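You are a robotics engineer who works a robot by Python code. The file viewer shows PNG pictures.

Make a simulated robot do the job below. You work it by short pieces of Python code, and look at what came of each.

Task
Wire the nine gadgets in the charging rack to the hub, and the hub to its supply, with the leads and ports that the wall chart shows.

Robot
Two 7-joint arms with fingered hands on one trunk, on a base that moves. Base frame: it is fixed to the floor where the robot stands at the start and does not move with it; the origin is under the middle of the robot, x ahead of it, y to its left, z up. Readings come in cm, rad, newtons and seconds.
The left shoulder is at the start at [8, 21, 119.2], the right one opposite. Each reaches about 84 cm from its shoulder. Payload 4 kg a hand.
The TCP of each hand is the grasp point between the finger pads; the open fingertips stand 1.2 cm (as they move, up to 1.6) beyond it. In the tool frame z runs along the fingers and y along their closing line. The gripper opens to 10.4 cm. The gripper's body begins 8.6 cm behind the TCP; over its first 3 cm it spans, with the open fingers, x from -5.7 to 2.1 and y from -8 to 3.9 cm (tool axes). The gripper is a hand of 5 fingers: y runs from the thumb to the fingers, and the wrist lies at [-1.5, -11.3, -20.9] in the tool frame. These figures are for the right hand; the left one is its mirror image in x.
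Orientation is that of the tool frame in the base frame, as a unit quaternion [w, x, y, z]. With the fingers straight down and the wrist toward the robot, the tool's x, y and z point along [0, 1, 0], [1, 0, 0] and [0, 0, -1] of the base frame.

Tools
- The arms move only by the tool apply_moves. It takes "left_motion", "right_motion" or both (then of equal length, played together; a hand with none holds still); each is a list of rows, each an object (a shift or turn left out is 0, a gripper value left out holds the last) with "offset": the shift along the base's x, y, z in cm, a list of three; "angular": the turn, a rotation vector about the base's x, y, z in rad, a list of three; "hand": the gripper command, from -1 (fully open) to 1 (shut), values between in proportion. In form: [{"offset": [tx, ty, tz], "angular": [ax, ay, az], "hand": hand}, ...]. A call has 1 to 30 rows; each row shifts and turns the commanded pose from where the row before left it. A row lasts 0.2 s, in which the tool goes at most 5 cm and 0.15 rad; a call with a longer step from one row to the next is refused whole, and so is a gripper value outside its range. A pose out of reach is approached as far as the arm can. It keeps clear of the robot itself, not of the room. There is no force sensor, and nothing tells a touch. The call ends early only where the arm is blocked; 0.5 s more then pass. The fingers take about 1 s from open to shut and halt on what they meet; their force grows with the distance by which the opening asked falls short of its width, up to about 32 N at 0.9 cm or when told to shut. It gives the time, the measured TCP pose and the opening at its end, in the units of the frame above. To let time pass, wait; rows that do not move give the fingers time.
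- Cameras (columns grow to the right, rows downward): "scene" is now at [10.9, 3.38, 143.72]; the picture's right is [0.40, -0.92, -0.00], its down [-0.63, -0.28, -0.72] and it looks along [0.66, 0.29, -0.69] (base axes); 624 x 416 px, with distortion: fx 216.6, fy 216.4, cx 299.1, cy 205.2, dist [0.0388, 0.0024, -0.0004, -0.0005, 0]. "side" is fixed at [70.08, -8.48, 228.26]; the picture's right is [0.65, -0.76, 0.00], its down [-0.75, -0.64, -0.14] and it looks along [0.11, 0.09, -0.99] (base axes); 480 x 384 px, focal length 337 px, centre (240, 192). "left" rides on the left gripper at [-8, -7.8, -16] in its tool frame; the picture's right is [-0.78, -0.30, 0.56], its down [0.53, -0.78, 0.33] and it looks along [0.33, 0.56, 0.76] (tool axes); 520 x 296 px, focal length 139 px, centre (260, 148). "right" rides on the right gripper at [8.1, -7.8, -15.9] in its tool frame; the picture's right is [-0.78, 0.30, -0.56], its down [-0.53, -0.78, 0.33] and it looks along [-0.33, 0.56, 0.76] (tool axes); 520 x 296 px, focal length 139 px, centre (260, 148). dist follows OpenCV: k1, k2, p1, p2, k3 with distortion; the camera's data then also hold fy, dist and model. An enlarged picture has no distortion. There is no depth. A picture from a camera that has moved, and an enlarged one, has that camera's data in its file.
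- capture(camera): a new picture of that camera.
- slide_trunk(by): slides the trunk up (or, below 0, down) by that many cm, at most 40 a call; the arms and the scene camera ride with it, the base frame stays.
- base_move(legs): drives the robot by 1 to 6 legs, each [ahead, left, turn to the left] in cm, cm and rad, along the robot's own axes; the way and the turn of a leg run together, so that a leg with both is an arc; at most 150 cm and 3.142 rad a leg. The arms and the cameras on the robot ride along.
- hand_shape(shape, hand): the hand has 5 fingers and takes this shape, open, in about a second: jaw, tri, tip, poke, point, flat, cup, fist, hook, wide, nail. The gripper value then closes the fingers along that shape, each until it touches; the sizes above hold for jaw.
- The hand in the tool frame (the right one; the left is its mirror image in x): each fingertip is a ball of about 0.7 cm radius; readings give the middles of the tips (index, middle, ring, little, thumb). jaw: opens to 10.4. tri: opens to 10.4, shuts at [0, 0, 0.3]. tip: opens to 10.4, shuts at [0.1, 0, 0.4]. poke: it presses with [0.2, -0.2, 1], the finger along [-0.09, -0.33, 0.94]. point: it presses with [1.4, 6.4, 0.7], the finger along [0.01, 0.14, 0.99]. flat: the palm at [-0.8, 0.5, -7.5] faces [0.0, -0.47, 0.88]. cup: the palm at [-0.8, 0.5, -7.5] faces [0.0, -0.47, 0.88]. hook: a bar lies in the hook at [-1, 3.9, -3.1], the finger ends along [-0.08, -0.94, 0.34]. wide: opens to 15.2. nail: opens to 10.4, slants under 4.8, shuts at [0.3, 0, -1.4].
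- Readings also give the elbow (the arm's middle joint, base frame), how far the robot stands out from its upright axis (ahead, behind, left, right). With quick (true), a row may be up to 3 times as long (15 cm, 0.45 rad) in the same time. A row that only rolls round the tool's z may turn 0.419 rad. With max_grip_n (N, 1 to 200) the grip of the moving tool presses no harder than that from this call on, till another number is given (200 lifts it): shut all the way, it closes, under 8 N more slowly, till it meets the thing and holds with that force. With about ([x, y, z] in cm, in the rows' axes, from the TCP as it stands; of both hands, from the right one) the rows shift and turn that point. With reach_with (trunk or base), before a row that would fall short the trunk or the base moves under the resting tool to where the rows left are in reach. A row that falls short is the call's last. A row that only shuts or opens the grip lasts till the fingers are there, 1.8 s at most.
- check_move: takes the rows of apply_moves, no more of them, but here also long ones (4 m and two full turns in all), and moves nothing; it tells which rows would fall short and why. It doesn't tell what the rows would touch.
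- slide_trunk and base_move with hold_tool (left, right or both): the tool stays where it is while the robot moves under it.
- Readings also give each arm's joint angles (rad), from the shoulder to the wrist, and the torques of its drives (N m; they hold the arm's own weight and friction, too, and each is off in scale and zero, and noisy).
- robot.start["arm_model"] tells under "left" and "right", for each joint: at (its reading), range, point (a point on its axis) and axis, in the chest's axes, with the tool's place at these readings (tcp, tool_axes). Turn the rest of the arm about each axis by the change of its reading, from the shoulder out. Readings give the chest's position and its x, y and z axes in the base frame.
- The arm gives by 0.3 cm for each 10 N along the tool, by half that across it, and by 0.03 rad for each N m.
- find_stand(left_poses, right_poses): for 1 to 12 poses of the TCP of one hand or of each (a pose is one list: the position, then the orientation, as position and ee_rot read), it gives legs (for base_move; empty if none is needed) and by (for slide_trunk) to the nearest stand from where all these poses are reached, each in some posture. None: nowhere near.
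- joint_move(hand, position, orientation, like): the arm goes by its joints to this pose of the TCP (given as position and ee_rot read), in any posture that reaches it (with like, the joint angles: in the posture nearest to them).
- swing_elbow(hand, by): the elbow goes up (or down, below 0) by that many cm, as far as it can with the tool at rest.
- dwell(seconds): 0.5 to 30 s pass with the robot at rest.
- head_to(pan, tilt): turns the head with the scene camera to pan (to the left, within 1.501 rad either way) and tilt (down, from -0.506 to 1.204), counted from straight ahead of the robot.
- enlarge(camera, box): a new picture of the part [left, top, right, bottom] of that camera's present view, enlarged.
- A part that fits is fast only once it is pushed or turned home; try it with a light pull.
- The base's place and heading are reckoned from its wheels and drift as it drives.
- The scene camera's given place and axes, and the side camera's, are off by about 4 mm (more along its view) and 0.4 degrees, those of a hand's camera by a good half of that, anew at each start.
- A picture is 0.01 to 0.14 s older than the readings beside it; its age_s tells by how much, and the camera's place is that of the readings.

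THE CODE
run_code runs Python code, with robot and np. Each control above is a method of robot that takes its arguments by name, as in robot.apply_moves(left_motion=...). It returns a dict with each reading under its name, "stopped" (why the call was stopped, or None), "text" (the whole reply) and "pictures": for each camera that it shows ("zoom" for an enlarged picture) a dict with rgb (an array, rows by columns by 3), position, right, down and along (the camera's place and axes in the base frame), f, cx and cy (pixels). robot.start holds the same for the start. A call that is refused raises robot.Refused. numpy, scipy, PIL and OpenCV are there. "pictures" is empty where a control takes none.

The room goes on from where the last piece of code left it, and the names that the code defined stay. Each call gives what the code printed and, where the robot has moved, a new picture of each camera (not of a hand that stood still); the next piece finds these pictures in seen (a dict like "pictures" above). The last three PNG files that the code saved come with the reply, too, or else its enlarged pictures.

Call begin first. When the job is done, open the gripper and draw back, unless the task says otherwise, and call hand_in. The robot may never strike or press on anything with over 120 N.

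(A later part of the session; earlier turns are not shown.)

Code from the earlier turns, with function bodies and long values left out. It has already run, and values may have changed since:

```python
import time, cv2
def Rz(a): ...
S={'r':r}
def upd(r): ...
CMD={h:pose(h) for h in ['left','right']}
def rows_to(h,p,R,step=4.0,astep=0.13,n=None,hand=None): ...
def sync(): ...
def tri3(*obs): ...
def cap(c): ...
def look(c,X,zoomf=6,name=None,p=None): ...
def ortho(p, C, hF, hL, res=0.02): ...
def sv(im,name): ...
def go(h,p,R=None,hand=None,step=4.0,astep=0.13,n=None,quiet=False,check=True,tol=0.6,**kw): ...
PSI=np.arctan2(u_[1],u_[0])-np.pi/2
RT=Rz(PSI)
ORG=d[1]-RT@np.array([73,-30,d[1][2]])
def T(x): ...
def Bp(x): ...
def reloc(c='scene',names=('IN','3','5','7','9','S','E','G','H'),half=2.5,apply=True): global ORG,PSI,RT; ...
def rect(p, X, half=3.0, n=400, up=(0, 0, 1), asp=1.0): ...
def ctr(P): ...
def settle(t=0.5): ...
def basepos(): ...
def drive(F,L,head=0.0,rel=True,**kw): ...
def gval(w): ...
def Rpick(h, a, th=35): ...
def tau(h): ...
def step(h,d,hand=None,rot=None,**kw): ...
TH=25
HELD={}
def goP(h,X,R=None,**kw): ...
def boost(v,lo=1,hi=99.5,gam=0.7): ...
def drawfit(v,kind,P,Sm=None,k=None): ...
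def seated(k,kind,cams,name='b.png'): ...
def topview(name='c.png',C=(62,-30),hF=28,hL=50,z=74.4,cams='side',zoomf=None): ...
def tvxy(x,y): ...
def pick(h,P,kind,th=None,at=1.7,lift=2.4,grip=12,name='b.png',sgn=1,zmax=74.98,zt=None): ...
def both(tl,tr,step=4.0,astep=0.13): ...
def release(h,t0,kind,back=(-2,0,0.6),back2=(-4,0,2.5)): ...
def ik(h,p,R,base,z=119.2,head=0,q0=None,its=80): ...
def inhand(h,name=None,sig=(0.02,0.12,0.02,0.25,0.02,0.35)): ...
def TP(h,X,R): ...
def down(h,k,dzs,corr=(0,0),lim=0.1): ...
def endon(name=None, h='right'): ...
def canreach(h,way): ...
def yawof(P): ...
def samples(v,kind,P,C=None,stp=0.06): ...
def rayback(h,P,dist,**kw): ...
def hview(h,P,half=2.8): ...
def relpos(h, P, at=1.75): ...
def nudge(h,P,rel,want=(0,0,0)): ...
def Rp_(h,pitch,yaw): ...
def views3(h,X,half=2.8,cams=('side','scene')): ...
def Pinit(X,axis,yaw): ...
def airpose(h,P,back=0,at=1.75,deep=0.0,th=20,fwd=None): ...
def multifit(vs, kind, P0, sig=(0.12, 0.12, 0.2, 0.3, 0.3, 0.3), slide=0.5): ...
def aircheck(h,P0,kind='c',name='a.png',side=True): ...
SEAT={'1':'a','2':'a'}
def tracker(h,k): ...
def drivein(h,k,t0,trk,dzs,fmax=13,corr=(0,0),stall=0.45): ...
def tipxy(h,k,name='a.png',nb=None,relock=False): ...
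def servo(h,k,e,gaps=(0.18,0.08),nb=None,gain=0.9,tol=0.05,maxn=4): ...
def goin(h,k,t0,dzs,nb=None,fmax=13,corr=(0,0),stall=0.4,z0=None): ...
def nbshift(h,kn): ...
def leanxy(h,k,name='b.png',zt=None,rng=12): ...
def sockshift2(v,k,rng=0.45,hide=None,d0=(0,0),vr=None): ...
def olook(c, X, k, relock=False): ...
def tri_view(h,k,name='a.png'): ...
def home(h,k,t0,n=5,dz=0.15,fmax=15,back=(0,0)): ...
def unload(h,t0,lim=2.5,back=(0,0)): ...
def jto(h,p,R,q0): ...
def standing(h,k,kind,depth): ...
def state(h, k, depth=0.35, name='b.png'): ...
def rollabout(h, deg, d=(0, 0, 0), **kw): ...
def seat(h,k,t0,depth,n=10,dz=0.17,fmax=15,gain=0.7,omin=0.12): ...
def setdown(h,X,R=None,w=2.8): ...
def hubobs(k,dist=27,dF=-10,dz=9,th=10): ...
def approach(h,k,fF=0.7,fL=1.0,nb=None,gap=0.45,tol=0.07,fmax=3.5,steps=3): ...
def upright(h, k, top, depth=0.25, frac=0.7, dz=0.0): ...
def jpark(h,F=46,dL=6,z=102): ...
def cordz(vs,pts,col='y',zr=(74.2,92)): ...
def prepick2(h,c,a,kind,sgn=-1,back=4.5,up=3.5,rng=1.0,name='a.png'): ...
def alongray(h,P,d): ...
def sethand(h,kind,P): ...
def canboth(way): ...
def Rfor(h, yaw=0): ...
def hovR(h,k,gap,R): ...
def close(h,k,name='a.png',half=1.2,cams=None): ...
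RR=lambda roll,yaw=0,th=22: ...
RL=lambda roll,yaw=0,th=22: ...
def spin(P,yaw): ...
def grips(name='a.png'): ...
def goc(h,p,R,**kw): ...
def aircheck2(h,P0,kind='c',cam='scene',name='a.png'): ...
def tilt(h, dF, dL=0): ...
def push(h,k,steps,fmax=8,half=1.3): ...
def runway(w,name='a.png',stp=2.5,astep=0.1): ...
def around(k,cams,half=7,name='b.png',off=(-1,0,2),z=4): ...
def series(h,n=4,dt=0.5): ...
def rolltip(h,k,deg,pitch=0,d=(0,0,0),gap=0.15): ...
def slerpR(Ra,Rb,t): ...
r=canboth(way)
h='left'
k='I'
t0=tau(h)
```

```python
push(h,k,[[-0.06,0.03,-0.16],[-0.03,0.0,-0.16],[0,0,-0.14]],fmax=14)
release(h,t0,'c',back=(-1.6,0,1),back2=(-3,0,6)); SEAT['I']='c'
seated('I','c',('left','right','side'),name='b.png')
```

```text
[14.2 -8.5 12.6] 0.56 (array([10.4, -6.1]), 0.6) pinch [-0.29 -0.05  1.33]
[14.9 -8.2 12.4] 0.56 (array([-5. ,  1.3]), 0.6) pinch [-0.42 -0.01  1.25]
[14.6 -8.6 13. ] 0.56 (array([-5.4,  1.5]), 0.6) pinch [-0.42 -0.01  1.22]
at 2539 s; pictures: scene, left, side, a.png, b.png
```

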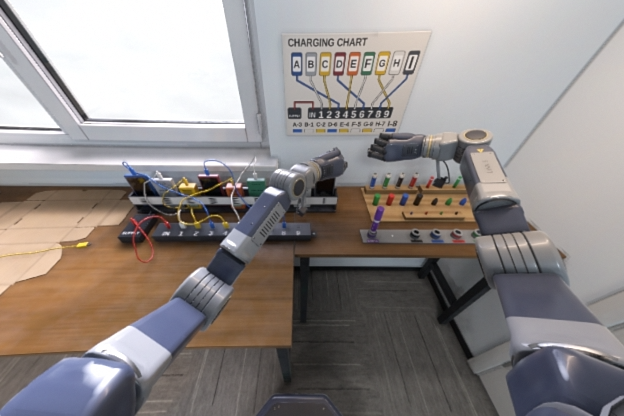

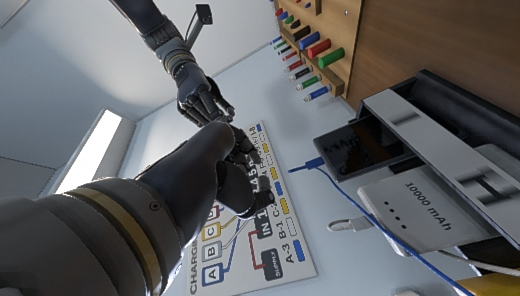

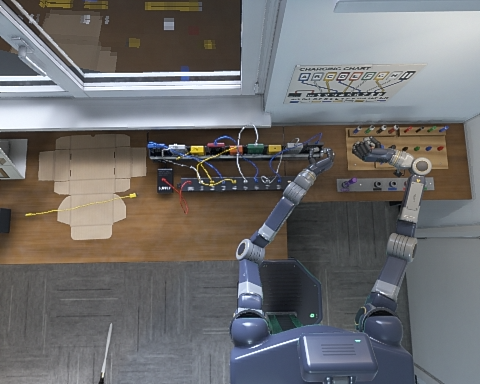

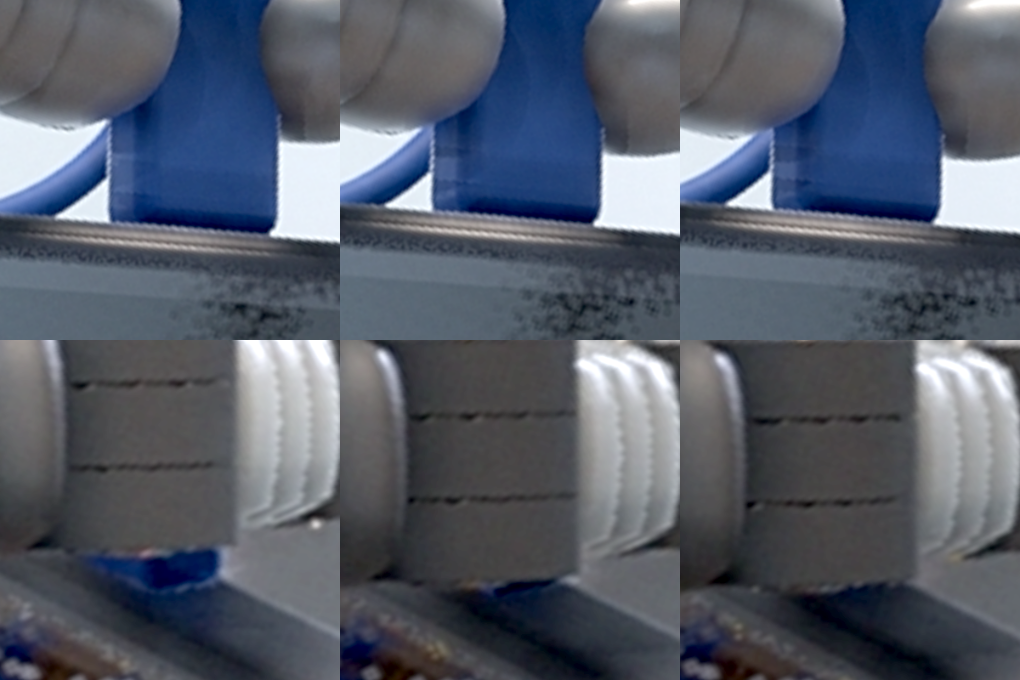

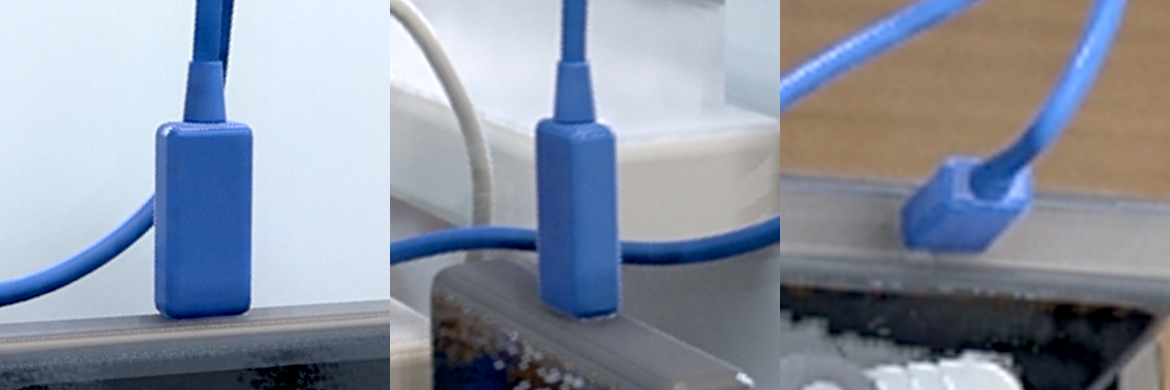

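```python
step('left',[-3,0,7],n=3)
both(TP('left',[54,-56,104],RL(0,-10)),TP('right',[56,-100,106],RR(0,10)),step=3)
upd(robot.slide_trunk(by=8)); settle(); sync()
X=np.array([80,-71,83.]); sv(np.hstack([boost(rect(look(c,X,4),X,14,560))['rgb'] for c in ('scene','side','right')]),'a.png'); print(S['r']['chest position'])
```

```text
left p [ 55.127 -56.148 103.58 ] err [-0.278  0.1   -0.081] rot err deg [ 0.015  0.015 -0.018] open 1.66 q [ 0.766  0.559 -0.215  2.19   1.377 -1.693 -1.721]
right p [ 57.479 -99.54  105.7  ] err [0.074 0.212 0.039] rot err deg [-0.123 -0.184  0.284] open 1.73 q [ 1.269  0.869 -0.738  2.012 -1.447  1.367  1.367]
[60.53, -49.53, 119.03]
at 2546 s; pictures: scene, right, left, side, a.png
```

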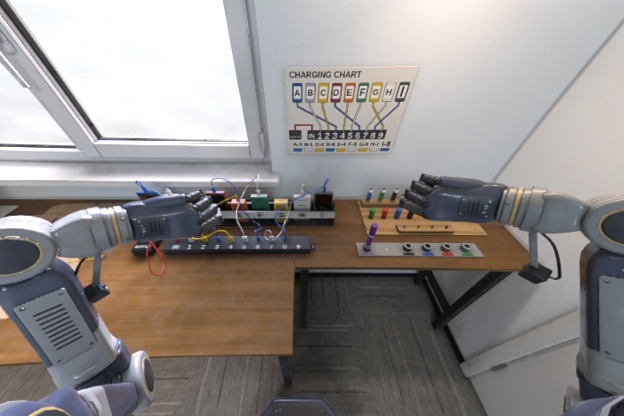

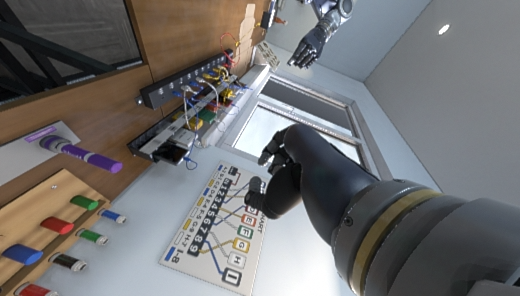

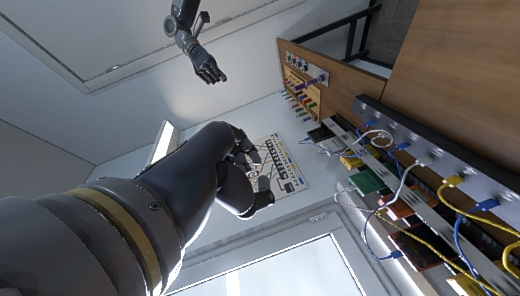

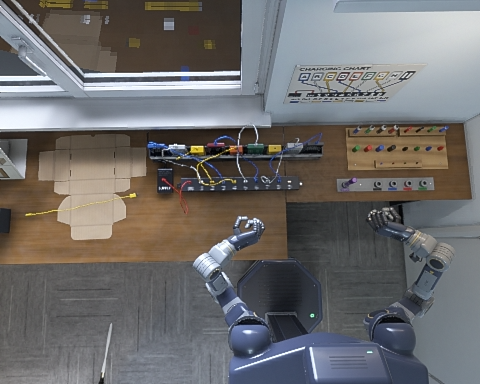

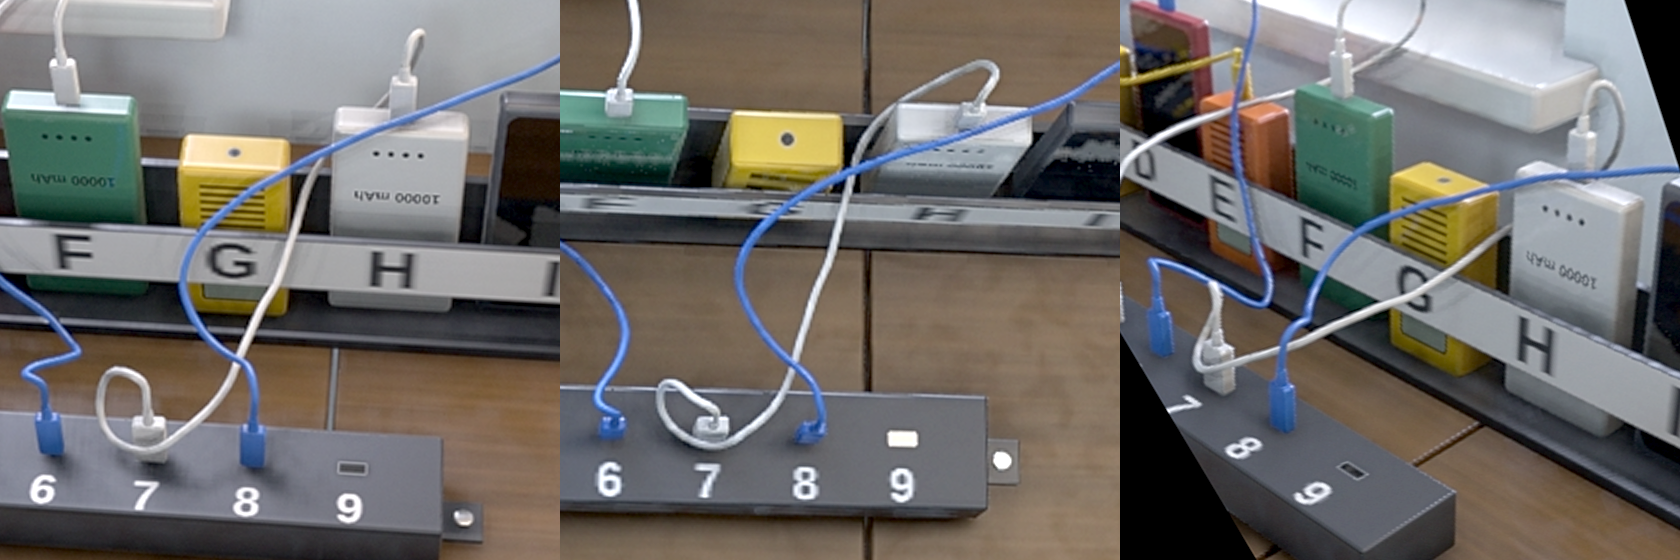

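```python
drive(8,-2,rel=False)
upd(robot.head_to(pan=-0.1,tilt=0.85))
both(TP('left',[50,38,108],RL(0,-20)),TP('right',[48,-30,106],RR(0,10)),step=3)
reloc(names=('9','G','S','IN','3','5')); print(basepos())
topview('c.png',C=(68,15),hF=25,hL=42)
```

```text
base (array([7.033, 0.811]), np.float64(0.01569502839293546))
left p [ 51.385  37.516 107.37 ] err [ 0.044  0.004 -0.291] rot err deg [-0.121 -0.185 -0.158] open 1.66 q [ 1.272  0.778 -0.464  1.56   1.831 -1.866 -2.281]
right p [ 49.541 -29.959 105.68 ] err [ 0.135 -0.207  0.019] rot err deg [-0.062 -0.203  0.2  ] open 1.73 q [ 1.583  0.576 -0.757  1.96  -1.388  1.632  1.009]
reloc n 1 deg 0.0 shift [0.148 1.898] res 0.0
(array([7.033, 0.811]), np.float64(0.01569502839293546))
at 2554 s; pictures: scene, right, left, side, c.png
```

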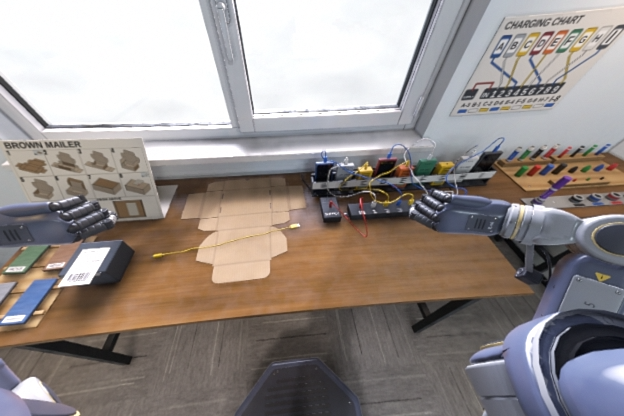

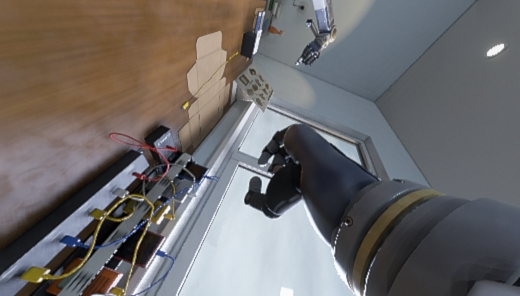

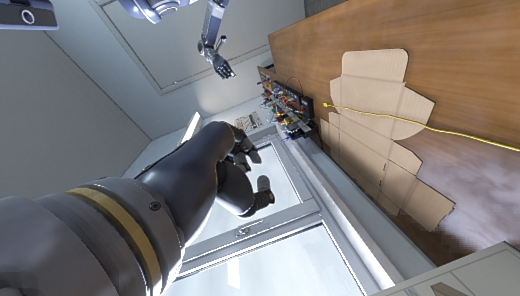

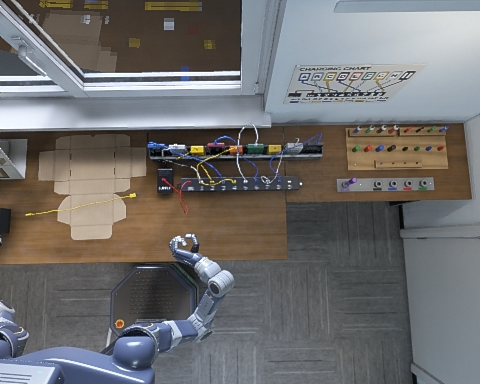

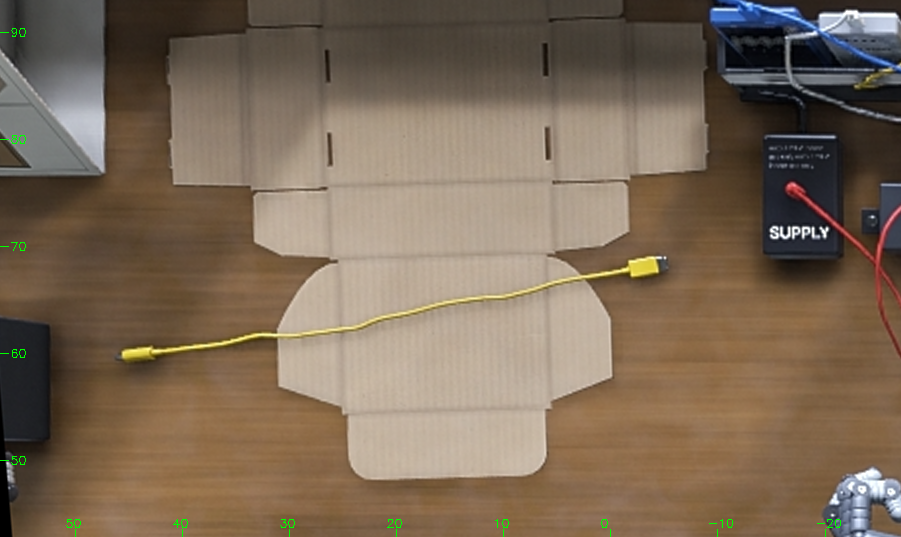

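```python
def patch(c,X,half=3.0,n=180):
    q=look(c,X,6); return ortho(q,np.array(X,float),half,half,2*half/n)
def reloc2(pts,half=3.5,apply=True,name='a.png',inner=1.6,c='scene'):
    global RT,ORG,PSI
    A=[];Bq=[];ims=[]; n=210; res=2*half/n
    for X in pts:
        a=patch('side',X,half,n); b=patch(c,X,half,n); m=int(inner/res); H=a.shape[0]//2
        t=a[H-m:H+m,H-m:H+m]; r=cv2.matchTemplate(b.astype(np.float32),t.astype(np.float32),cv2.TM_CCOEFF_NORMED); _,s,_,l=cv2.minMaxLoc(r)
        d=np.array([-(l[1]+m-H)*res,-(l[0]+m-H)*res]); print(np.round(X,1),round(s,2),d.round(2)); ims.append(np.vstack([a,b]))
        if s>0.6: A.append(np.array(X[:2],float)); Bq.append(np.array(X[:2])+d)
    sv(np.hstack(ims),name); A=np.array(A);Bq=np.array(Bq)
    a=A-A.mean(0); b=Bq-Bq.mean(0)
    th=np.arctan2((a[:,0]*b[:,1]-a[:,1]*b[:,0]).sum(),(a*b).sum()); R2=Rz(th)[:2,:2]; t=Bq.mean(0)-R2@A.mean(0)
    e=np.linalg.norm(A@R2.T+t-Bq,axis=1); print('n',len(A),'deg',round(np.degrees(th),3),'shift',(Bq-A).mean(0),'res',e.round(2))
    if apply and len(A)>=3 and e.max()<0.35:
        old={h:(Bp(CMD[h][0]),RT@CMD[h][1]) for h in CMD}
        ORG=ORG+RT@np.array([t[0],t[1],0]); PSI+=th; RT=Rz(PSI)
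        for h in old: CMD[h]=(T(old[h][0]),RT.T@old[h][1])
pts=[[*tvxy(645,267),74.6],[*tvxy(138,354),74.7],[*tvxy(348,478),74.2],[*tvxy(547,476),74.2],[*tvxy(175,185),74.2],[*tvxy(706,169),74.2]]
reloc2(pts,apply=False)
```

```text
[68.1 -3.2 74.6] 0.78 [-0.47  1.63]
[60.  44.1 74.7] 0.93 [-1.07  1.7 ]
[48.4 24.5 74.2] 0.98 [-0.8  1.5]
[48.6  5.9 74.2] 0.99 [-0.63  1.5 ]
[75.7 40.7 74.2] 0.96 [-0.97  1.83]
[77.2 -8.9 74.2] 0.67 [-0.4  1.8]
n 6 deg 0.657 shift [-0.722  1.661] res [0.09 0.08 0.01 0.04 0.04 0.04]
at 2554 s; pictures: a.png
```

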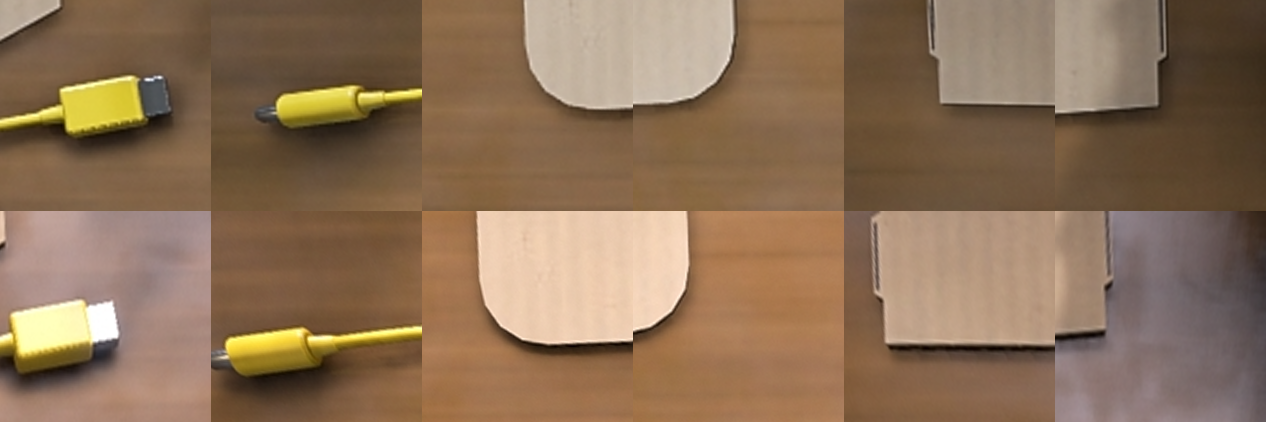

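```python
reloc2(pts,name='b.png'); print(basepos())
h='right'
c=tvxy(645,267); a=tvxy(667,264)-tvxy(629,269); a/=np.linalg.norm(a); print(c,a)
R=Rpick('right',-a,TH)
way=[([60,-10,97],R),([c[0],c[1]-3,80],R),([c[0],c[1],75],R)]
r=canreach('right',way); print(r); assert r[0]
goP('right',*way[0],hand=gval(2.7),quiet=True)
P=prepick2('right',c,a,'a',sgn=-1,back=3.2,up=4.0)
```

```text
[68.1 -3.2 74.6] 0.78 [-0.47  1.63]
[60.  44.1 74.7] 0.93 [-1.07  1.7 ]
[48.4 24.5 74.2] 0.98 [-0.8  1.5]
[48.6  5.9 74.2] 0.99 [-0.63  1.5 ]
[75.7 40.7 74.2] 0.96 [-0.97  1.83]
[77.2 -8.9 74.2] 0.67 [-0.4  1.8]
n 6 deg 0.657 shift [-0.722  1.661] res [0.09 0.08 0.01 0.04 0.04 0.04]
(array([ 7.552, -0.215]), np.float64(0.004220571351598812))
[68.093 -3.2  ] [ 0.13  -0.991]
(False, 'right hand would fall short: row 6, 7 (row 6: joint 5, 7 at its end (1 is at the shoulder); short by 1.8 cm and 0.14 rad; another posture of the arm reaches the')
Traceback (most recent call last):
  File "code480", line 6, in <module>
    r=canreach('right',way); print(r); assert r[0]
                                              ~^^^
AssertionError
at 2554 s; pictures: scene, side, b.png
```

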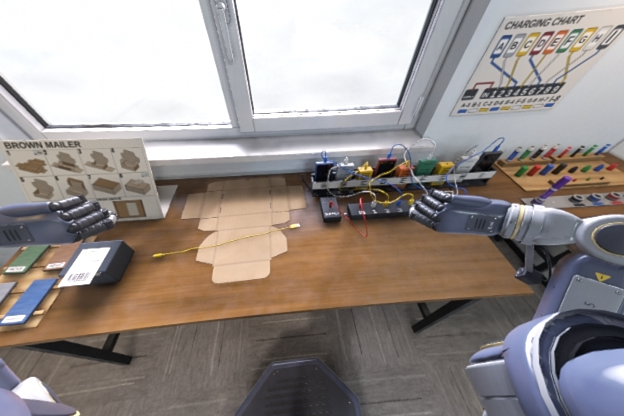

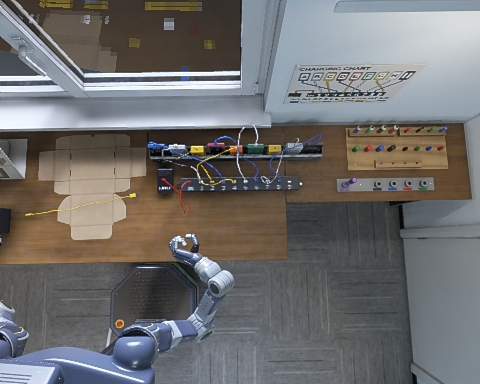

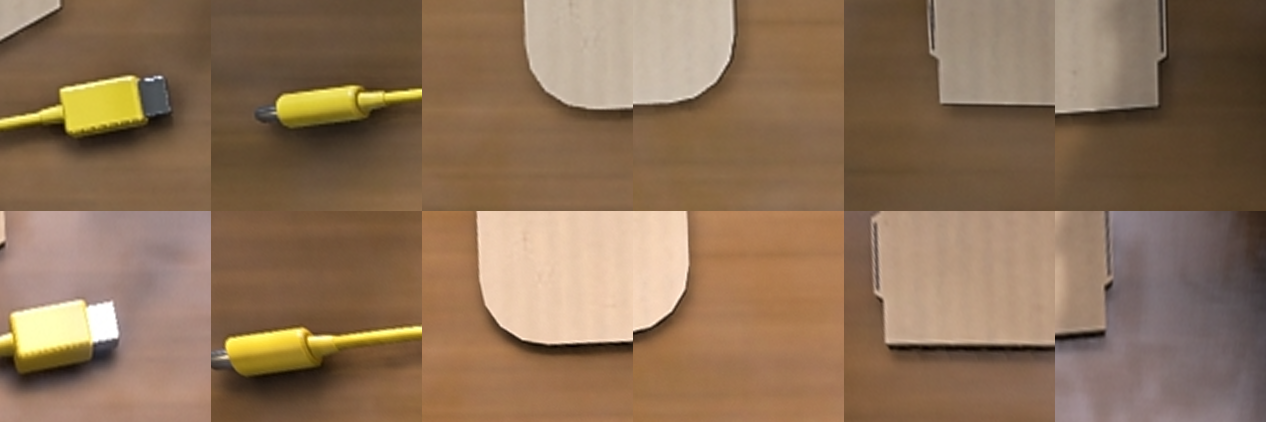

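```python
p0=TP('right',*way[0]); b=basepos()[0]; zc=S['r']['chest position'][2]
for q0 in ([0.9,0.9,-1.7,1.0,-0.6,1.0,0.5],[0.9,0.75,-0.7,0.85,-1.0,0.9,0.25],[0.7,1.2,-2.0,0.9,-0.3,1.0,0.3]):
    q,e,m,el=ik('right',p0[0],R,b,zc,q0=np.array(q0)); q2,e2,m2,el2=ik('right',[c[0],c[1],73.5],R,b,zc,q0=q)
    print(q.round(2),round(e,2),round(m,2),el.round(0),'|',q2.round(2),round(e2,2),round(m2,2),el2.round(0))
```

```text
[ 0.86  1.62 -1.8   1.76  1.27 -0.61  1.1 ] 0.0 0.55 [ 33. -45. 121.] | [ 0.43  0.89 -1.51  0.97  1.   -0.49  0.61] 0.0 0.94 [ 36. -33. 100.]
[-0.45  0.61  0.59  1.77 -2.86  1.72  3.  ] 5.88 0.0 [ 29. -13.  94.] | [-0.4   0.55  0.48  0.97 -2.84  0.9   2.96] 0.0 0.02 [ 28. -15.  93.]
[ 0.89  1.42 -1.64  1.76  1.18 -0.8   1.  ] 0.0 0.74 [ 32. -46. 115.] | [ 0.43  0.86 -1.45  0.97  0.97 -0.52  0.57] 0.0 0.94 [ 35. -32.  99.]
at 2554 s; pictures: none, as the robot has not moved
```

```python
p1=TP('right',[51,-16,106],R)
ok=jto('right',p1[0],R,np.array([0.89,1.42,-1.64,1.76,1.18,-0.8,1.0])); assert ok
r=canreach('right',way); print(r); assert r[0]
goP('right',*way[0],hand=gval(2.7),quiet=True)
P=prepick2('right',c,a,'a',sgn=-1,back=3.2,up=4.0)
```

```text
right p [ 50.86  -15.579 104.59 ] err [-0.086  0.012 -0.003] rot err deg [ 0.146 -0.06   0.126] open 1.72 q [ 1.213  1.279 -1.211  2.115  1.353 -1.269  0.84 ]
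(True, 'every row is in reach\nright fingertips at the last pose, as now bent (base frame): [[50.1, 44.7, 75.0], [50.8, 41.6, 77.6], [52.1, 40.3, 77.5], [53.1, 39.4, 77.')
right p [68.393 -6.113 77.38 ] err [-0.063 -0.15  -0.163] rot err deg [ 0.094 -0.21   0.095] open 2.64 q [ 0.576  0.922 -1.503  1.121  1.009 -0.59   0.576]
plug mid [67.913 -3.158 74.45 ] dir deg -79.7 [(168, 0.004, 0.94)]
at 2562 s; pictures: scene, right, side, a.png
```

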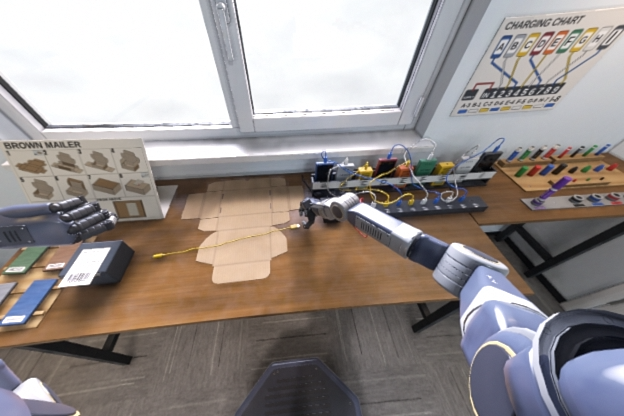

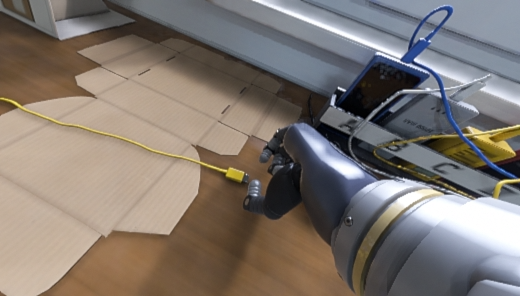

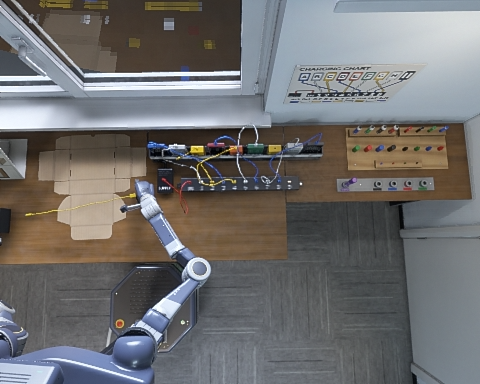

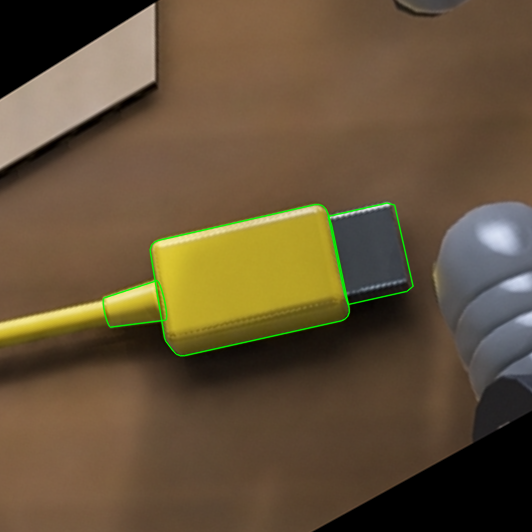

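```python
ok=pick('right',P,'a',at=0.95,grip=8,sgn=-1); print(ok)
if ok:
    inhand('right','a.png'); print(HELD['right']['P'][1][:,2].round(2))
    Ra=CMD['right'][1]; Rb=RR(0,30,25)
    way=[([67,-1,86],slerpR(Ra,Rb,0.1)),([65,7,101],slerpR(Ra,Rb,0.5)),([63,20,113],slerpR(Ra,Rb,0.85)),([61,32,121],Rb),([60,30,127],Rb),([56,8,135],RR(0,20,22)),([55,-1,139],RR(0,10,22))]
    for i in range(1,8): print(canreach('right',way[:i]))
```

```text
touch at [68.209 -3.669 74.838] aim [67.976 -3.503 74.85 ] [-2.1 -1.8  4.5]
opening 1.18 1.18 [0.29, 1.18, -1.25] [0.34, -1.51, -1.56]
True
inhand [(151, 0.91)] [ 0.292 -0.006 -0.12 ]
[-0.91  0.05 -0.42]
(True, 'every row is in reach\nright fingertips at the last pose, as now bent (base frame): [[47.3, 45.2, 86.0], [48.5, 42.5, 89.3], [50.1, 41.4, 89.4], [51.1, 40.7, 89.')
(True, 'every row is in reach\nright fingertips at the last pose, as now bent (base frame): [[39.3, 49.4, 101.3], [40.1, 46.4, 104.6], [41.6, 46.1, 105.6], [42.6, 46.0, ')
(True, 'every row is in reach\nright fingertips at the last pose, as now bent (base frame): [[28.1, 56.7, 113.1], [28.7, 53.3, 116.0], [29.5, 53.4, 117.7], [29.8, 53.3, ')
(True, 'every row is in reach\nright fingertips at the last pose, as now bent (base frame): [[18.1, 63.5, 120.9], [18.7, 60.0, 123.6], [19.0, 60.0, 125.5], [19.1, 59.9, ')
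(True, 'every row is in reach\nright fingertips at the last pose, as now bent (base frame): [[18.8, 61.4, 126.9], [19.4, 57.9, 129.6], [19.7, 57.9, 131.5], [19.8, 57.8, ')
(True, 'every row is in reach\nright fingertips at the last pose, as now bent (base frame): [[31.7, 43.2, 134.9], [31.6, 39.5, 137.4], [31.9, 39.4, 139.3], [31.9, 39.2, ')
(True, 'every row is in reach\nright fingertips at the last pose, as now bent (base frame): [[37.5, 36.4, 138.9], [36.8, 32.7, 141.4], [37.0, 32.5, 143.3], [37.0, 32.4, ')
at 2571 s; pictures: scene, right, side, b.png, a.png
```

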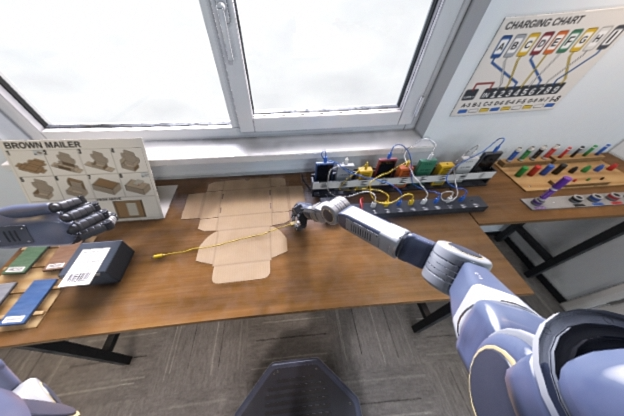

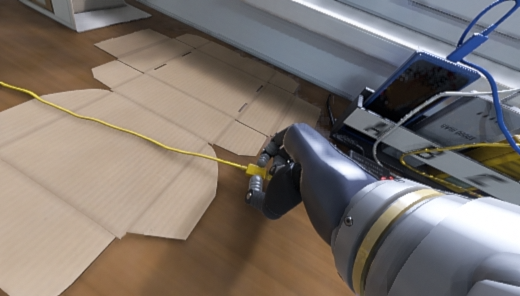

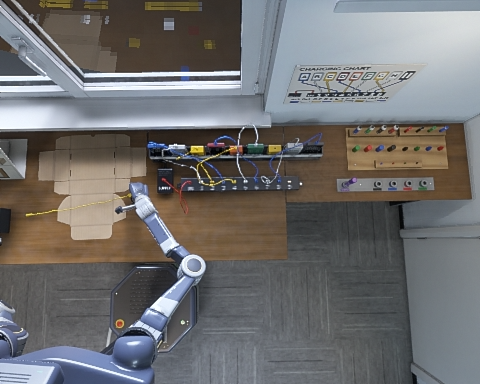

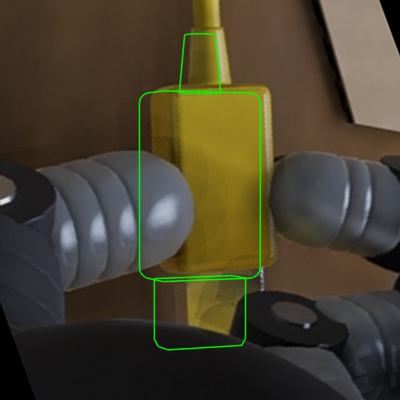

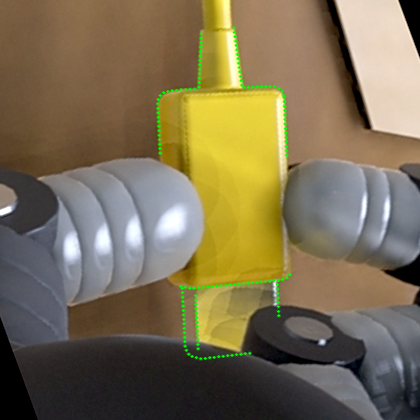

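```python
for X,R_ in (([44,52,104],RL(0,10)),([46,52,104],RL(0,0)),([47,52,104],RL(0,10))):
    r=canreach('left',[(X,R_)]); print(r)
    if r[0]: goP('left',X,R_,quiet=True); break
assert r[0]
for i,(X,R) in enumerate(way):
    goP('right',X,R,step=2.5 if i not in (3,4) else 1.0,quiet=True); print(S['r']['right_opening'])
    assert S['r']['right_opening']>0.7
goP('left',[48,20,100],RL(0,-20,22),hand=gval(2.5),quiet=True)
upd(robot.dwell(seconds=13)); grips('a.png')
```

```text
(True, 'every row is in reach\nleft fingertips at the last pose, as now bent (base frame): [[-5.7, 64.2, 103.7], [-8.7, 63.1, 106.1], [-9.1, 63.2, 107.9], [-9.4, 63.1, 1')
1.18
1.18
1.18
1.18
1.18
1.11
1.11
inhand [(160, 0.96)] [-0.052 -0.134 -0.146]
right axis [-0.9  -0.03 -0.43] rel [-0.95  0.24  0.46] open 1.1
at 2606 s; pictures: scene, right, left, side, a.png
```

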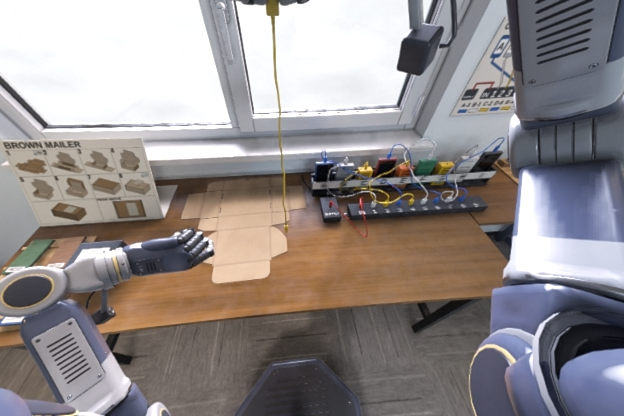

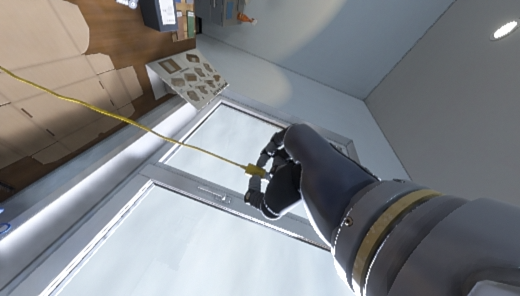

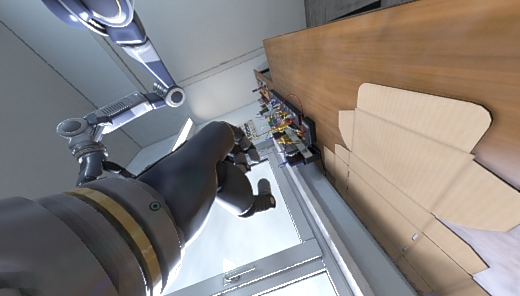

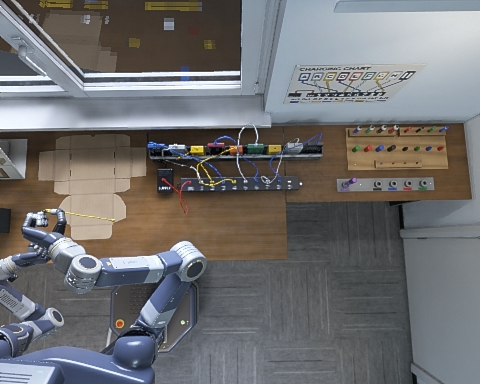

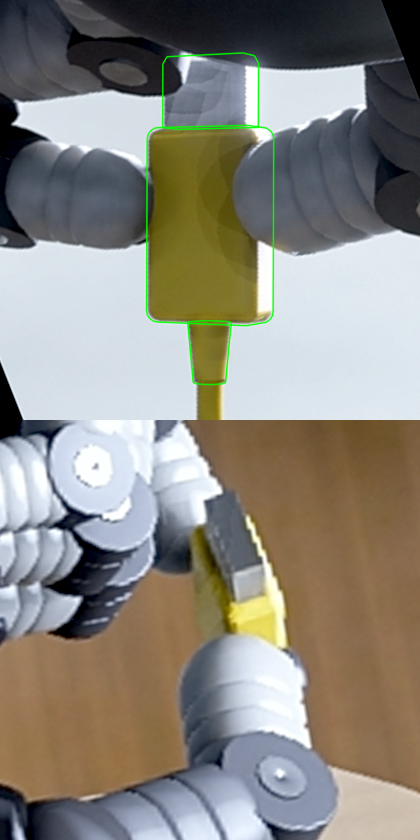

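```python
h='left'
ps=cap('scene'); pd_=cap('side')
X,e=tri3((ps,(286,227)),(pd_,(116,220))); print(X,e)
vs=views3('left',X,half=3.2); sv(np.hstack([v['rgb'] for v in vs]),'a.png')
```

```text
[56.084 -0.943 90.201] [0.636, 0.636]
at 2606 s; pictures: a.png
```

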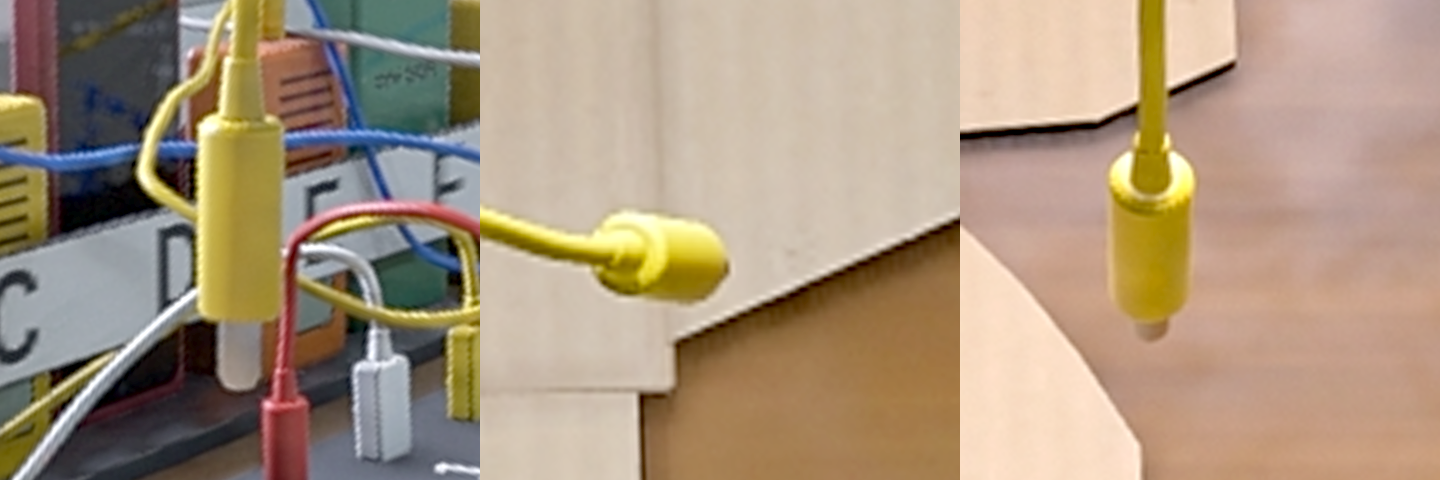

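```python
Xc,e=tri3((vs[0],(239,219)),(vs[1],(661-480,256)),(vs[2],(1151-960,238))); print(Xc,e)
ax=np.array([0,0,-1.]); P,Sm=multifit(vs,'o',Pinit(Xc+ax*1.3,ax,-15)); P=Pinit(P[0],P[1][:,2],-15)
sv(np.hstack([drawfit(v,'o',P,s) for v,s in zip(vs,Sm)]),'b.png')
FW=np.array([0.96,-0.26,0]); THL=22
rows=rows_to(h,*rayback(h,P,5,th=THL,fwd=FW),step=10,astep=0.4); t=robot.check_move(left_motion=rows)['text']; print(t[:200])
go(h,*rayback(h,P,5,th=THL,fwd=FW),hand=gval(2.4),step=2); settle(); upd(robot.dwell(seconds=3))
vs=views3(h,ctr(P)); P,Sm=multifit(vs,'o',P); P=Pinit(P[0],P[1][:,2],-15)
sv(np.hstack([drawfit(v,'o',P,s) for v,s in zip(vs,Sm)]),'a.png'); print(S['r']['right_opening'])
```

```text
[55.791 -0.308 90.632] [0.082, 0.071, 0.012]
at [55.68 -0.25 89.37] axis [-0.02  0.03 -1.  ] yaw -15.0 [(173, 1.0), (90, 0.68), (117, 0.72)]
every row is in reach
left fingertips at the last pose, as now bent (base frame): [[34.5, 34.4, 90.6], [31.1, 35.0, 93.0], [30.9, 35.2, 94.8], [30.6, 35.2, 96.1], [32.4, 37.8, 90.8]]
left p [52.915  2.248 90.14 ] err [-0.296 -0.228 -0.298] rot err deg [-0.146 -0.082 -0.048] open 2.46 q [ 1.072 -0.297 -1.009  1.99   0.846 -1.225 -2.496]
at [55.78 -0.74 89.43] axis [-0.  0. -1.] yaw -15.0 [(165, 0.99), (94, 0.95), (117, 1.0)]
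1.13
at 2612 s; pictures: scene, left, side, b.png, a.png
```

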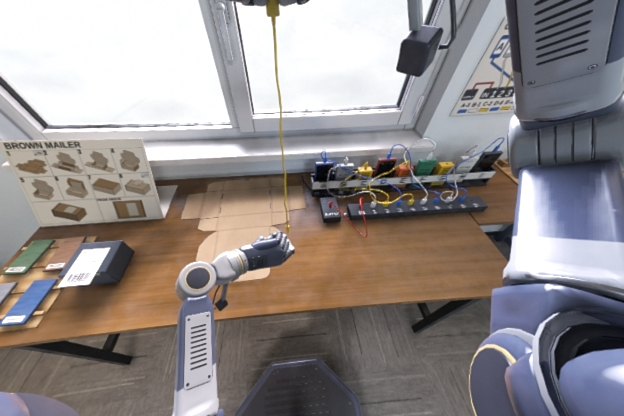

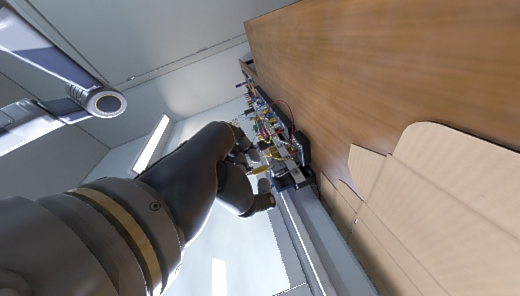

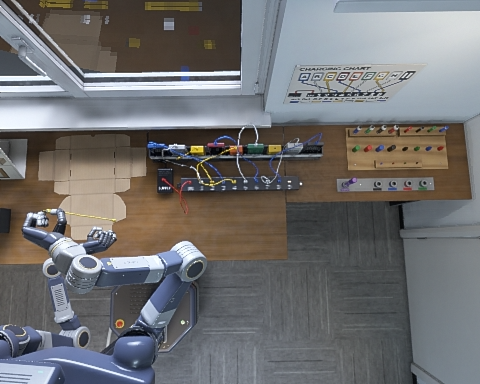

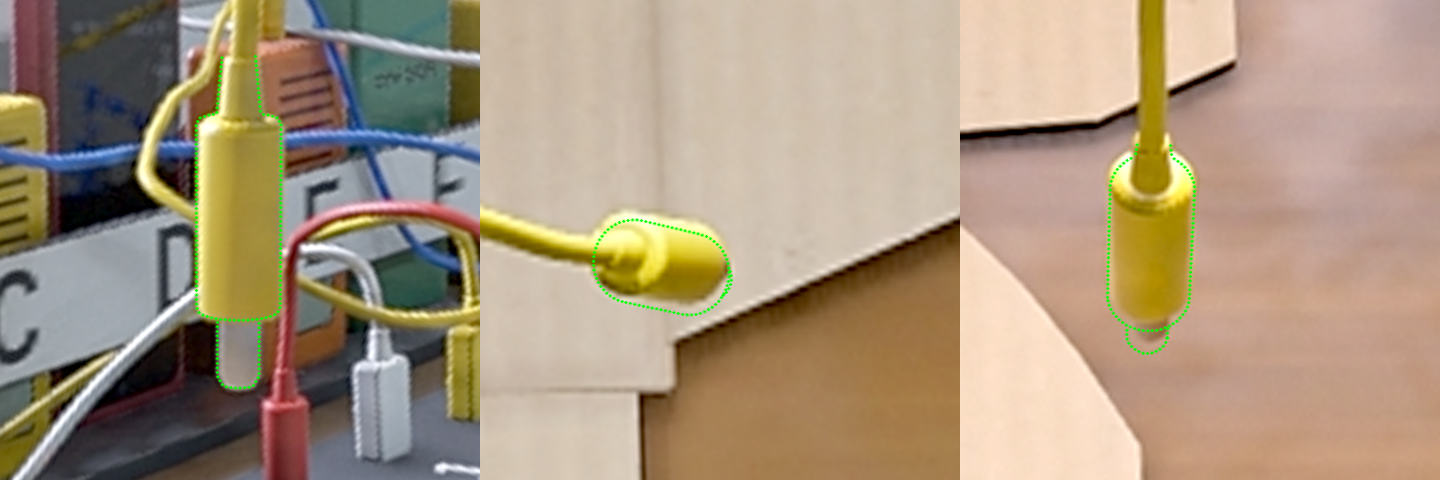

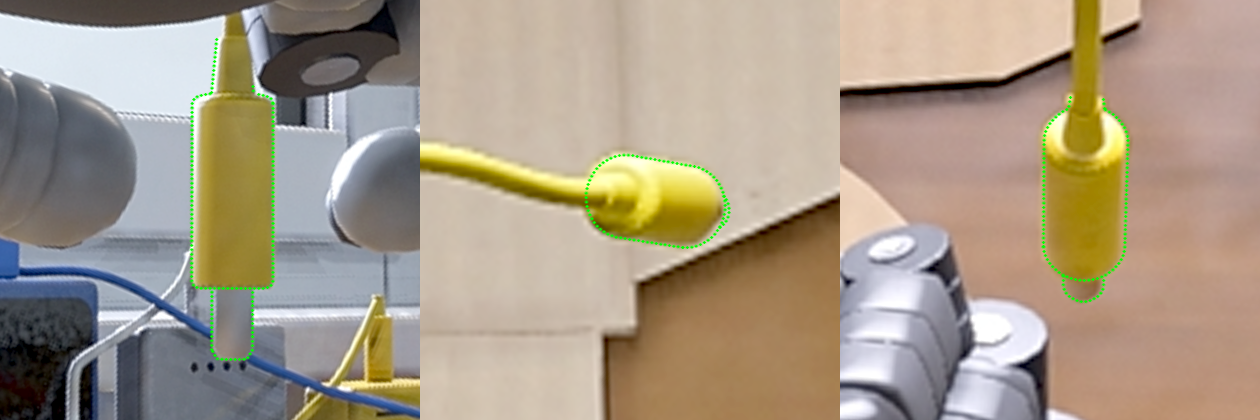

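```python
upd(robot.dwell(seconds=10))
for i in range(4):
    upd(robot.dwell(seconds=0.5)); vs=views3(h,ctr(P)); P,Sm=multifit(vs,'o',P); P=Pinit(P[0],P[1][:,2],-15)
sv(np.hstack([drawfit(v,'o',P,s) for v,s in zip(vs,Sm)]),'a.png')
```

```text
at [55.77 -0.72 89.43] axis [-0.01  0.01 -1.  ] yaw -15.0 [(165, 0.98), (92, 0.97), (116, 1.0)]
at [55.78 -0.74 89.43] axis [ 0.  0. -1.] yaw -15.0 [(165, 0.98), (94, 0.97), (117, 1.0)]
at [55.77 -0.72 89.43] axis [-0.01  0.01 -1.  ] yaw -15.0 [(165, 0.98), (92, 0.97), (116, 0.99)]
at [55.77 -0.72 89.43] axis [-0.01  0.01 -1.  ] yaw -15.0 [(165, 0.98), (92, 0.96), (116, 1.0)]
at 2624 s; pictures: scene, side, a.png
```

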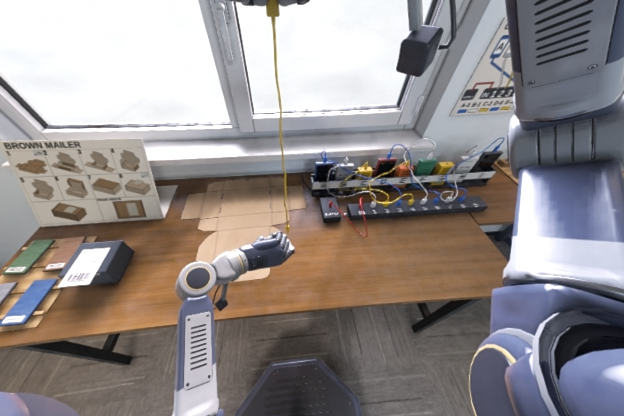

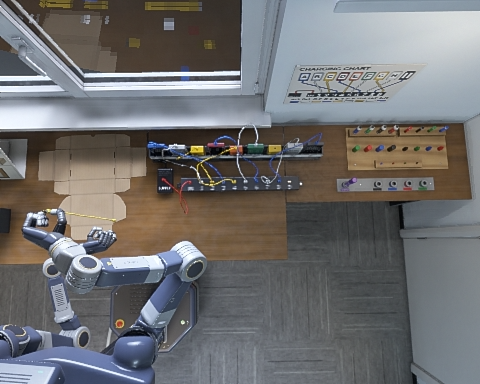

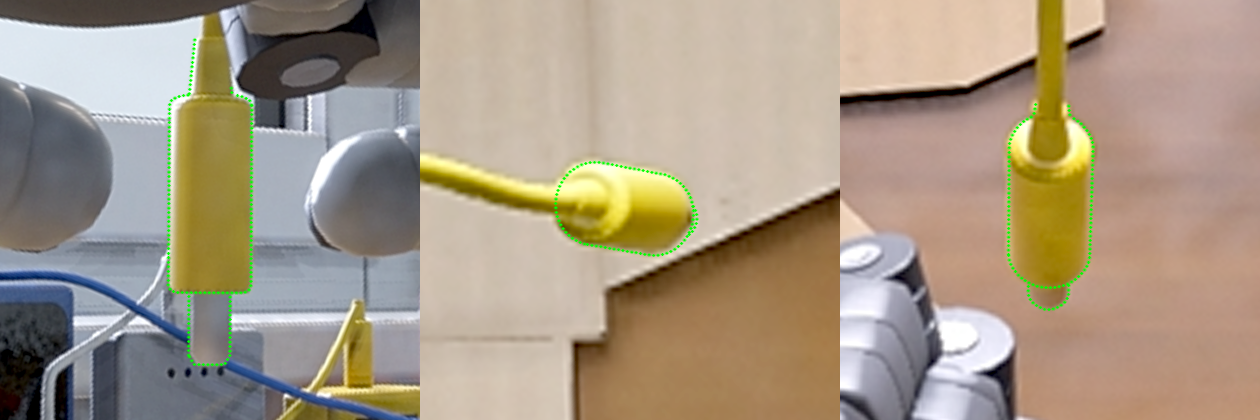

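```python
goc(h,*rayback(h,P,2.2,th=THL,fwd=FW),step=1.2,quiet=True); settle()
goc(h,*airpose(h,P,th=THL,fwd=FW),step=0.8); settle(); upd(robot.dwell(seconds=1))
P2,rel=aircheck2(h,P,'o',cam='side',name='a.png')
```

```text
left p [57.16  -1.047 91.07 ] err [-0.07  -0.097  0.05 ] rot err deg [ 0.056 -0.085 -0.058] open 2.46 q [ 1.054  0.141 -1.391  1.862  0.904 -0.841 -2.094]
own fit [(175, 0.97)] rel [0.3  0.42 0.21]
at 2628 s; pictures: scene, left, side, a.png
```

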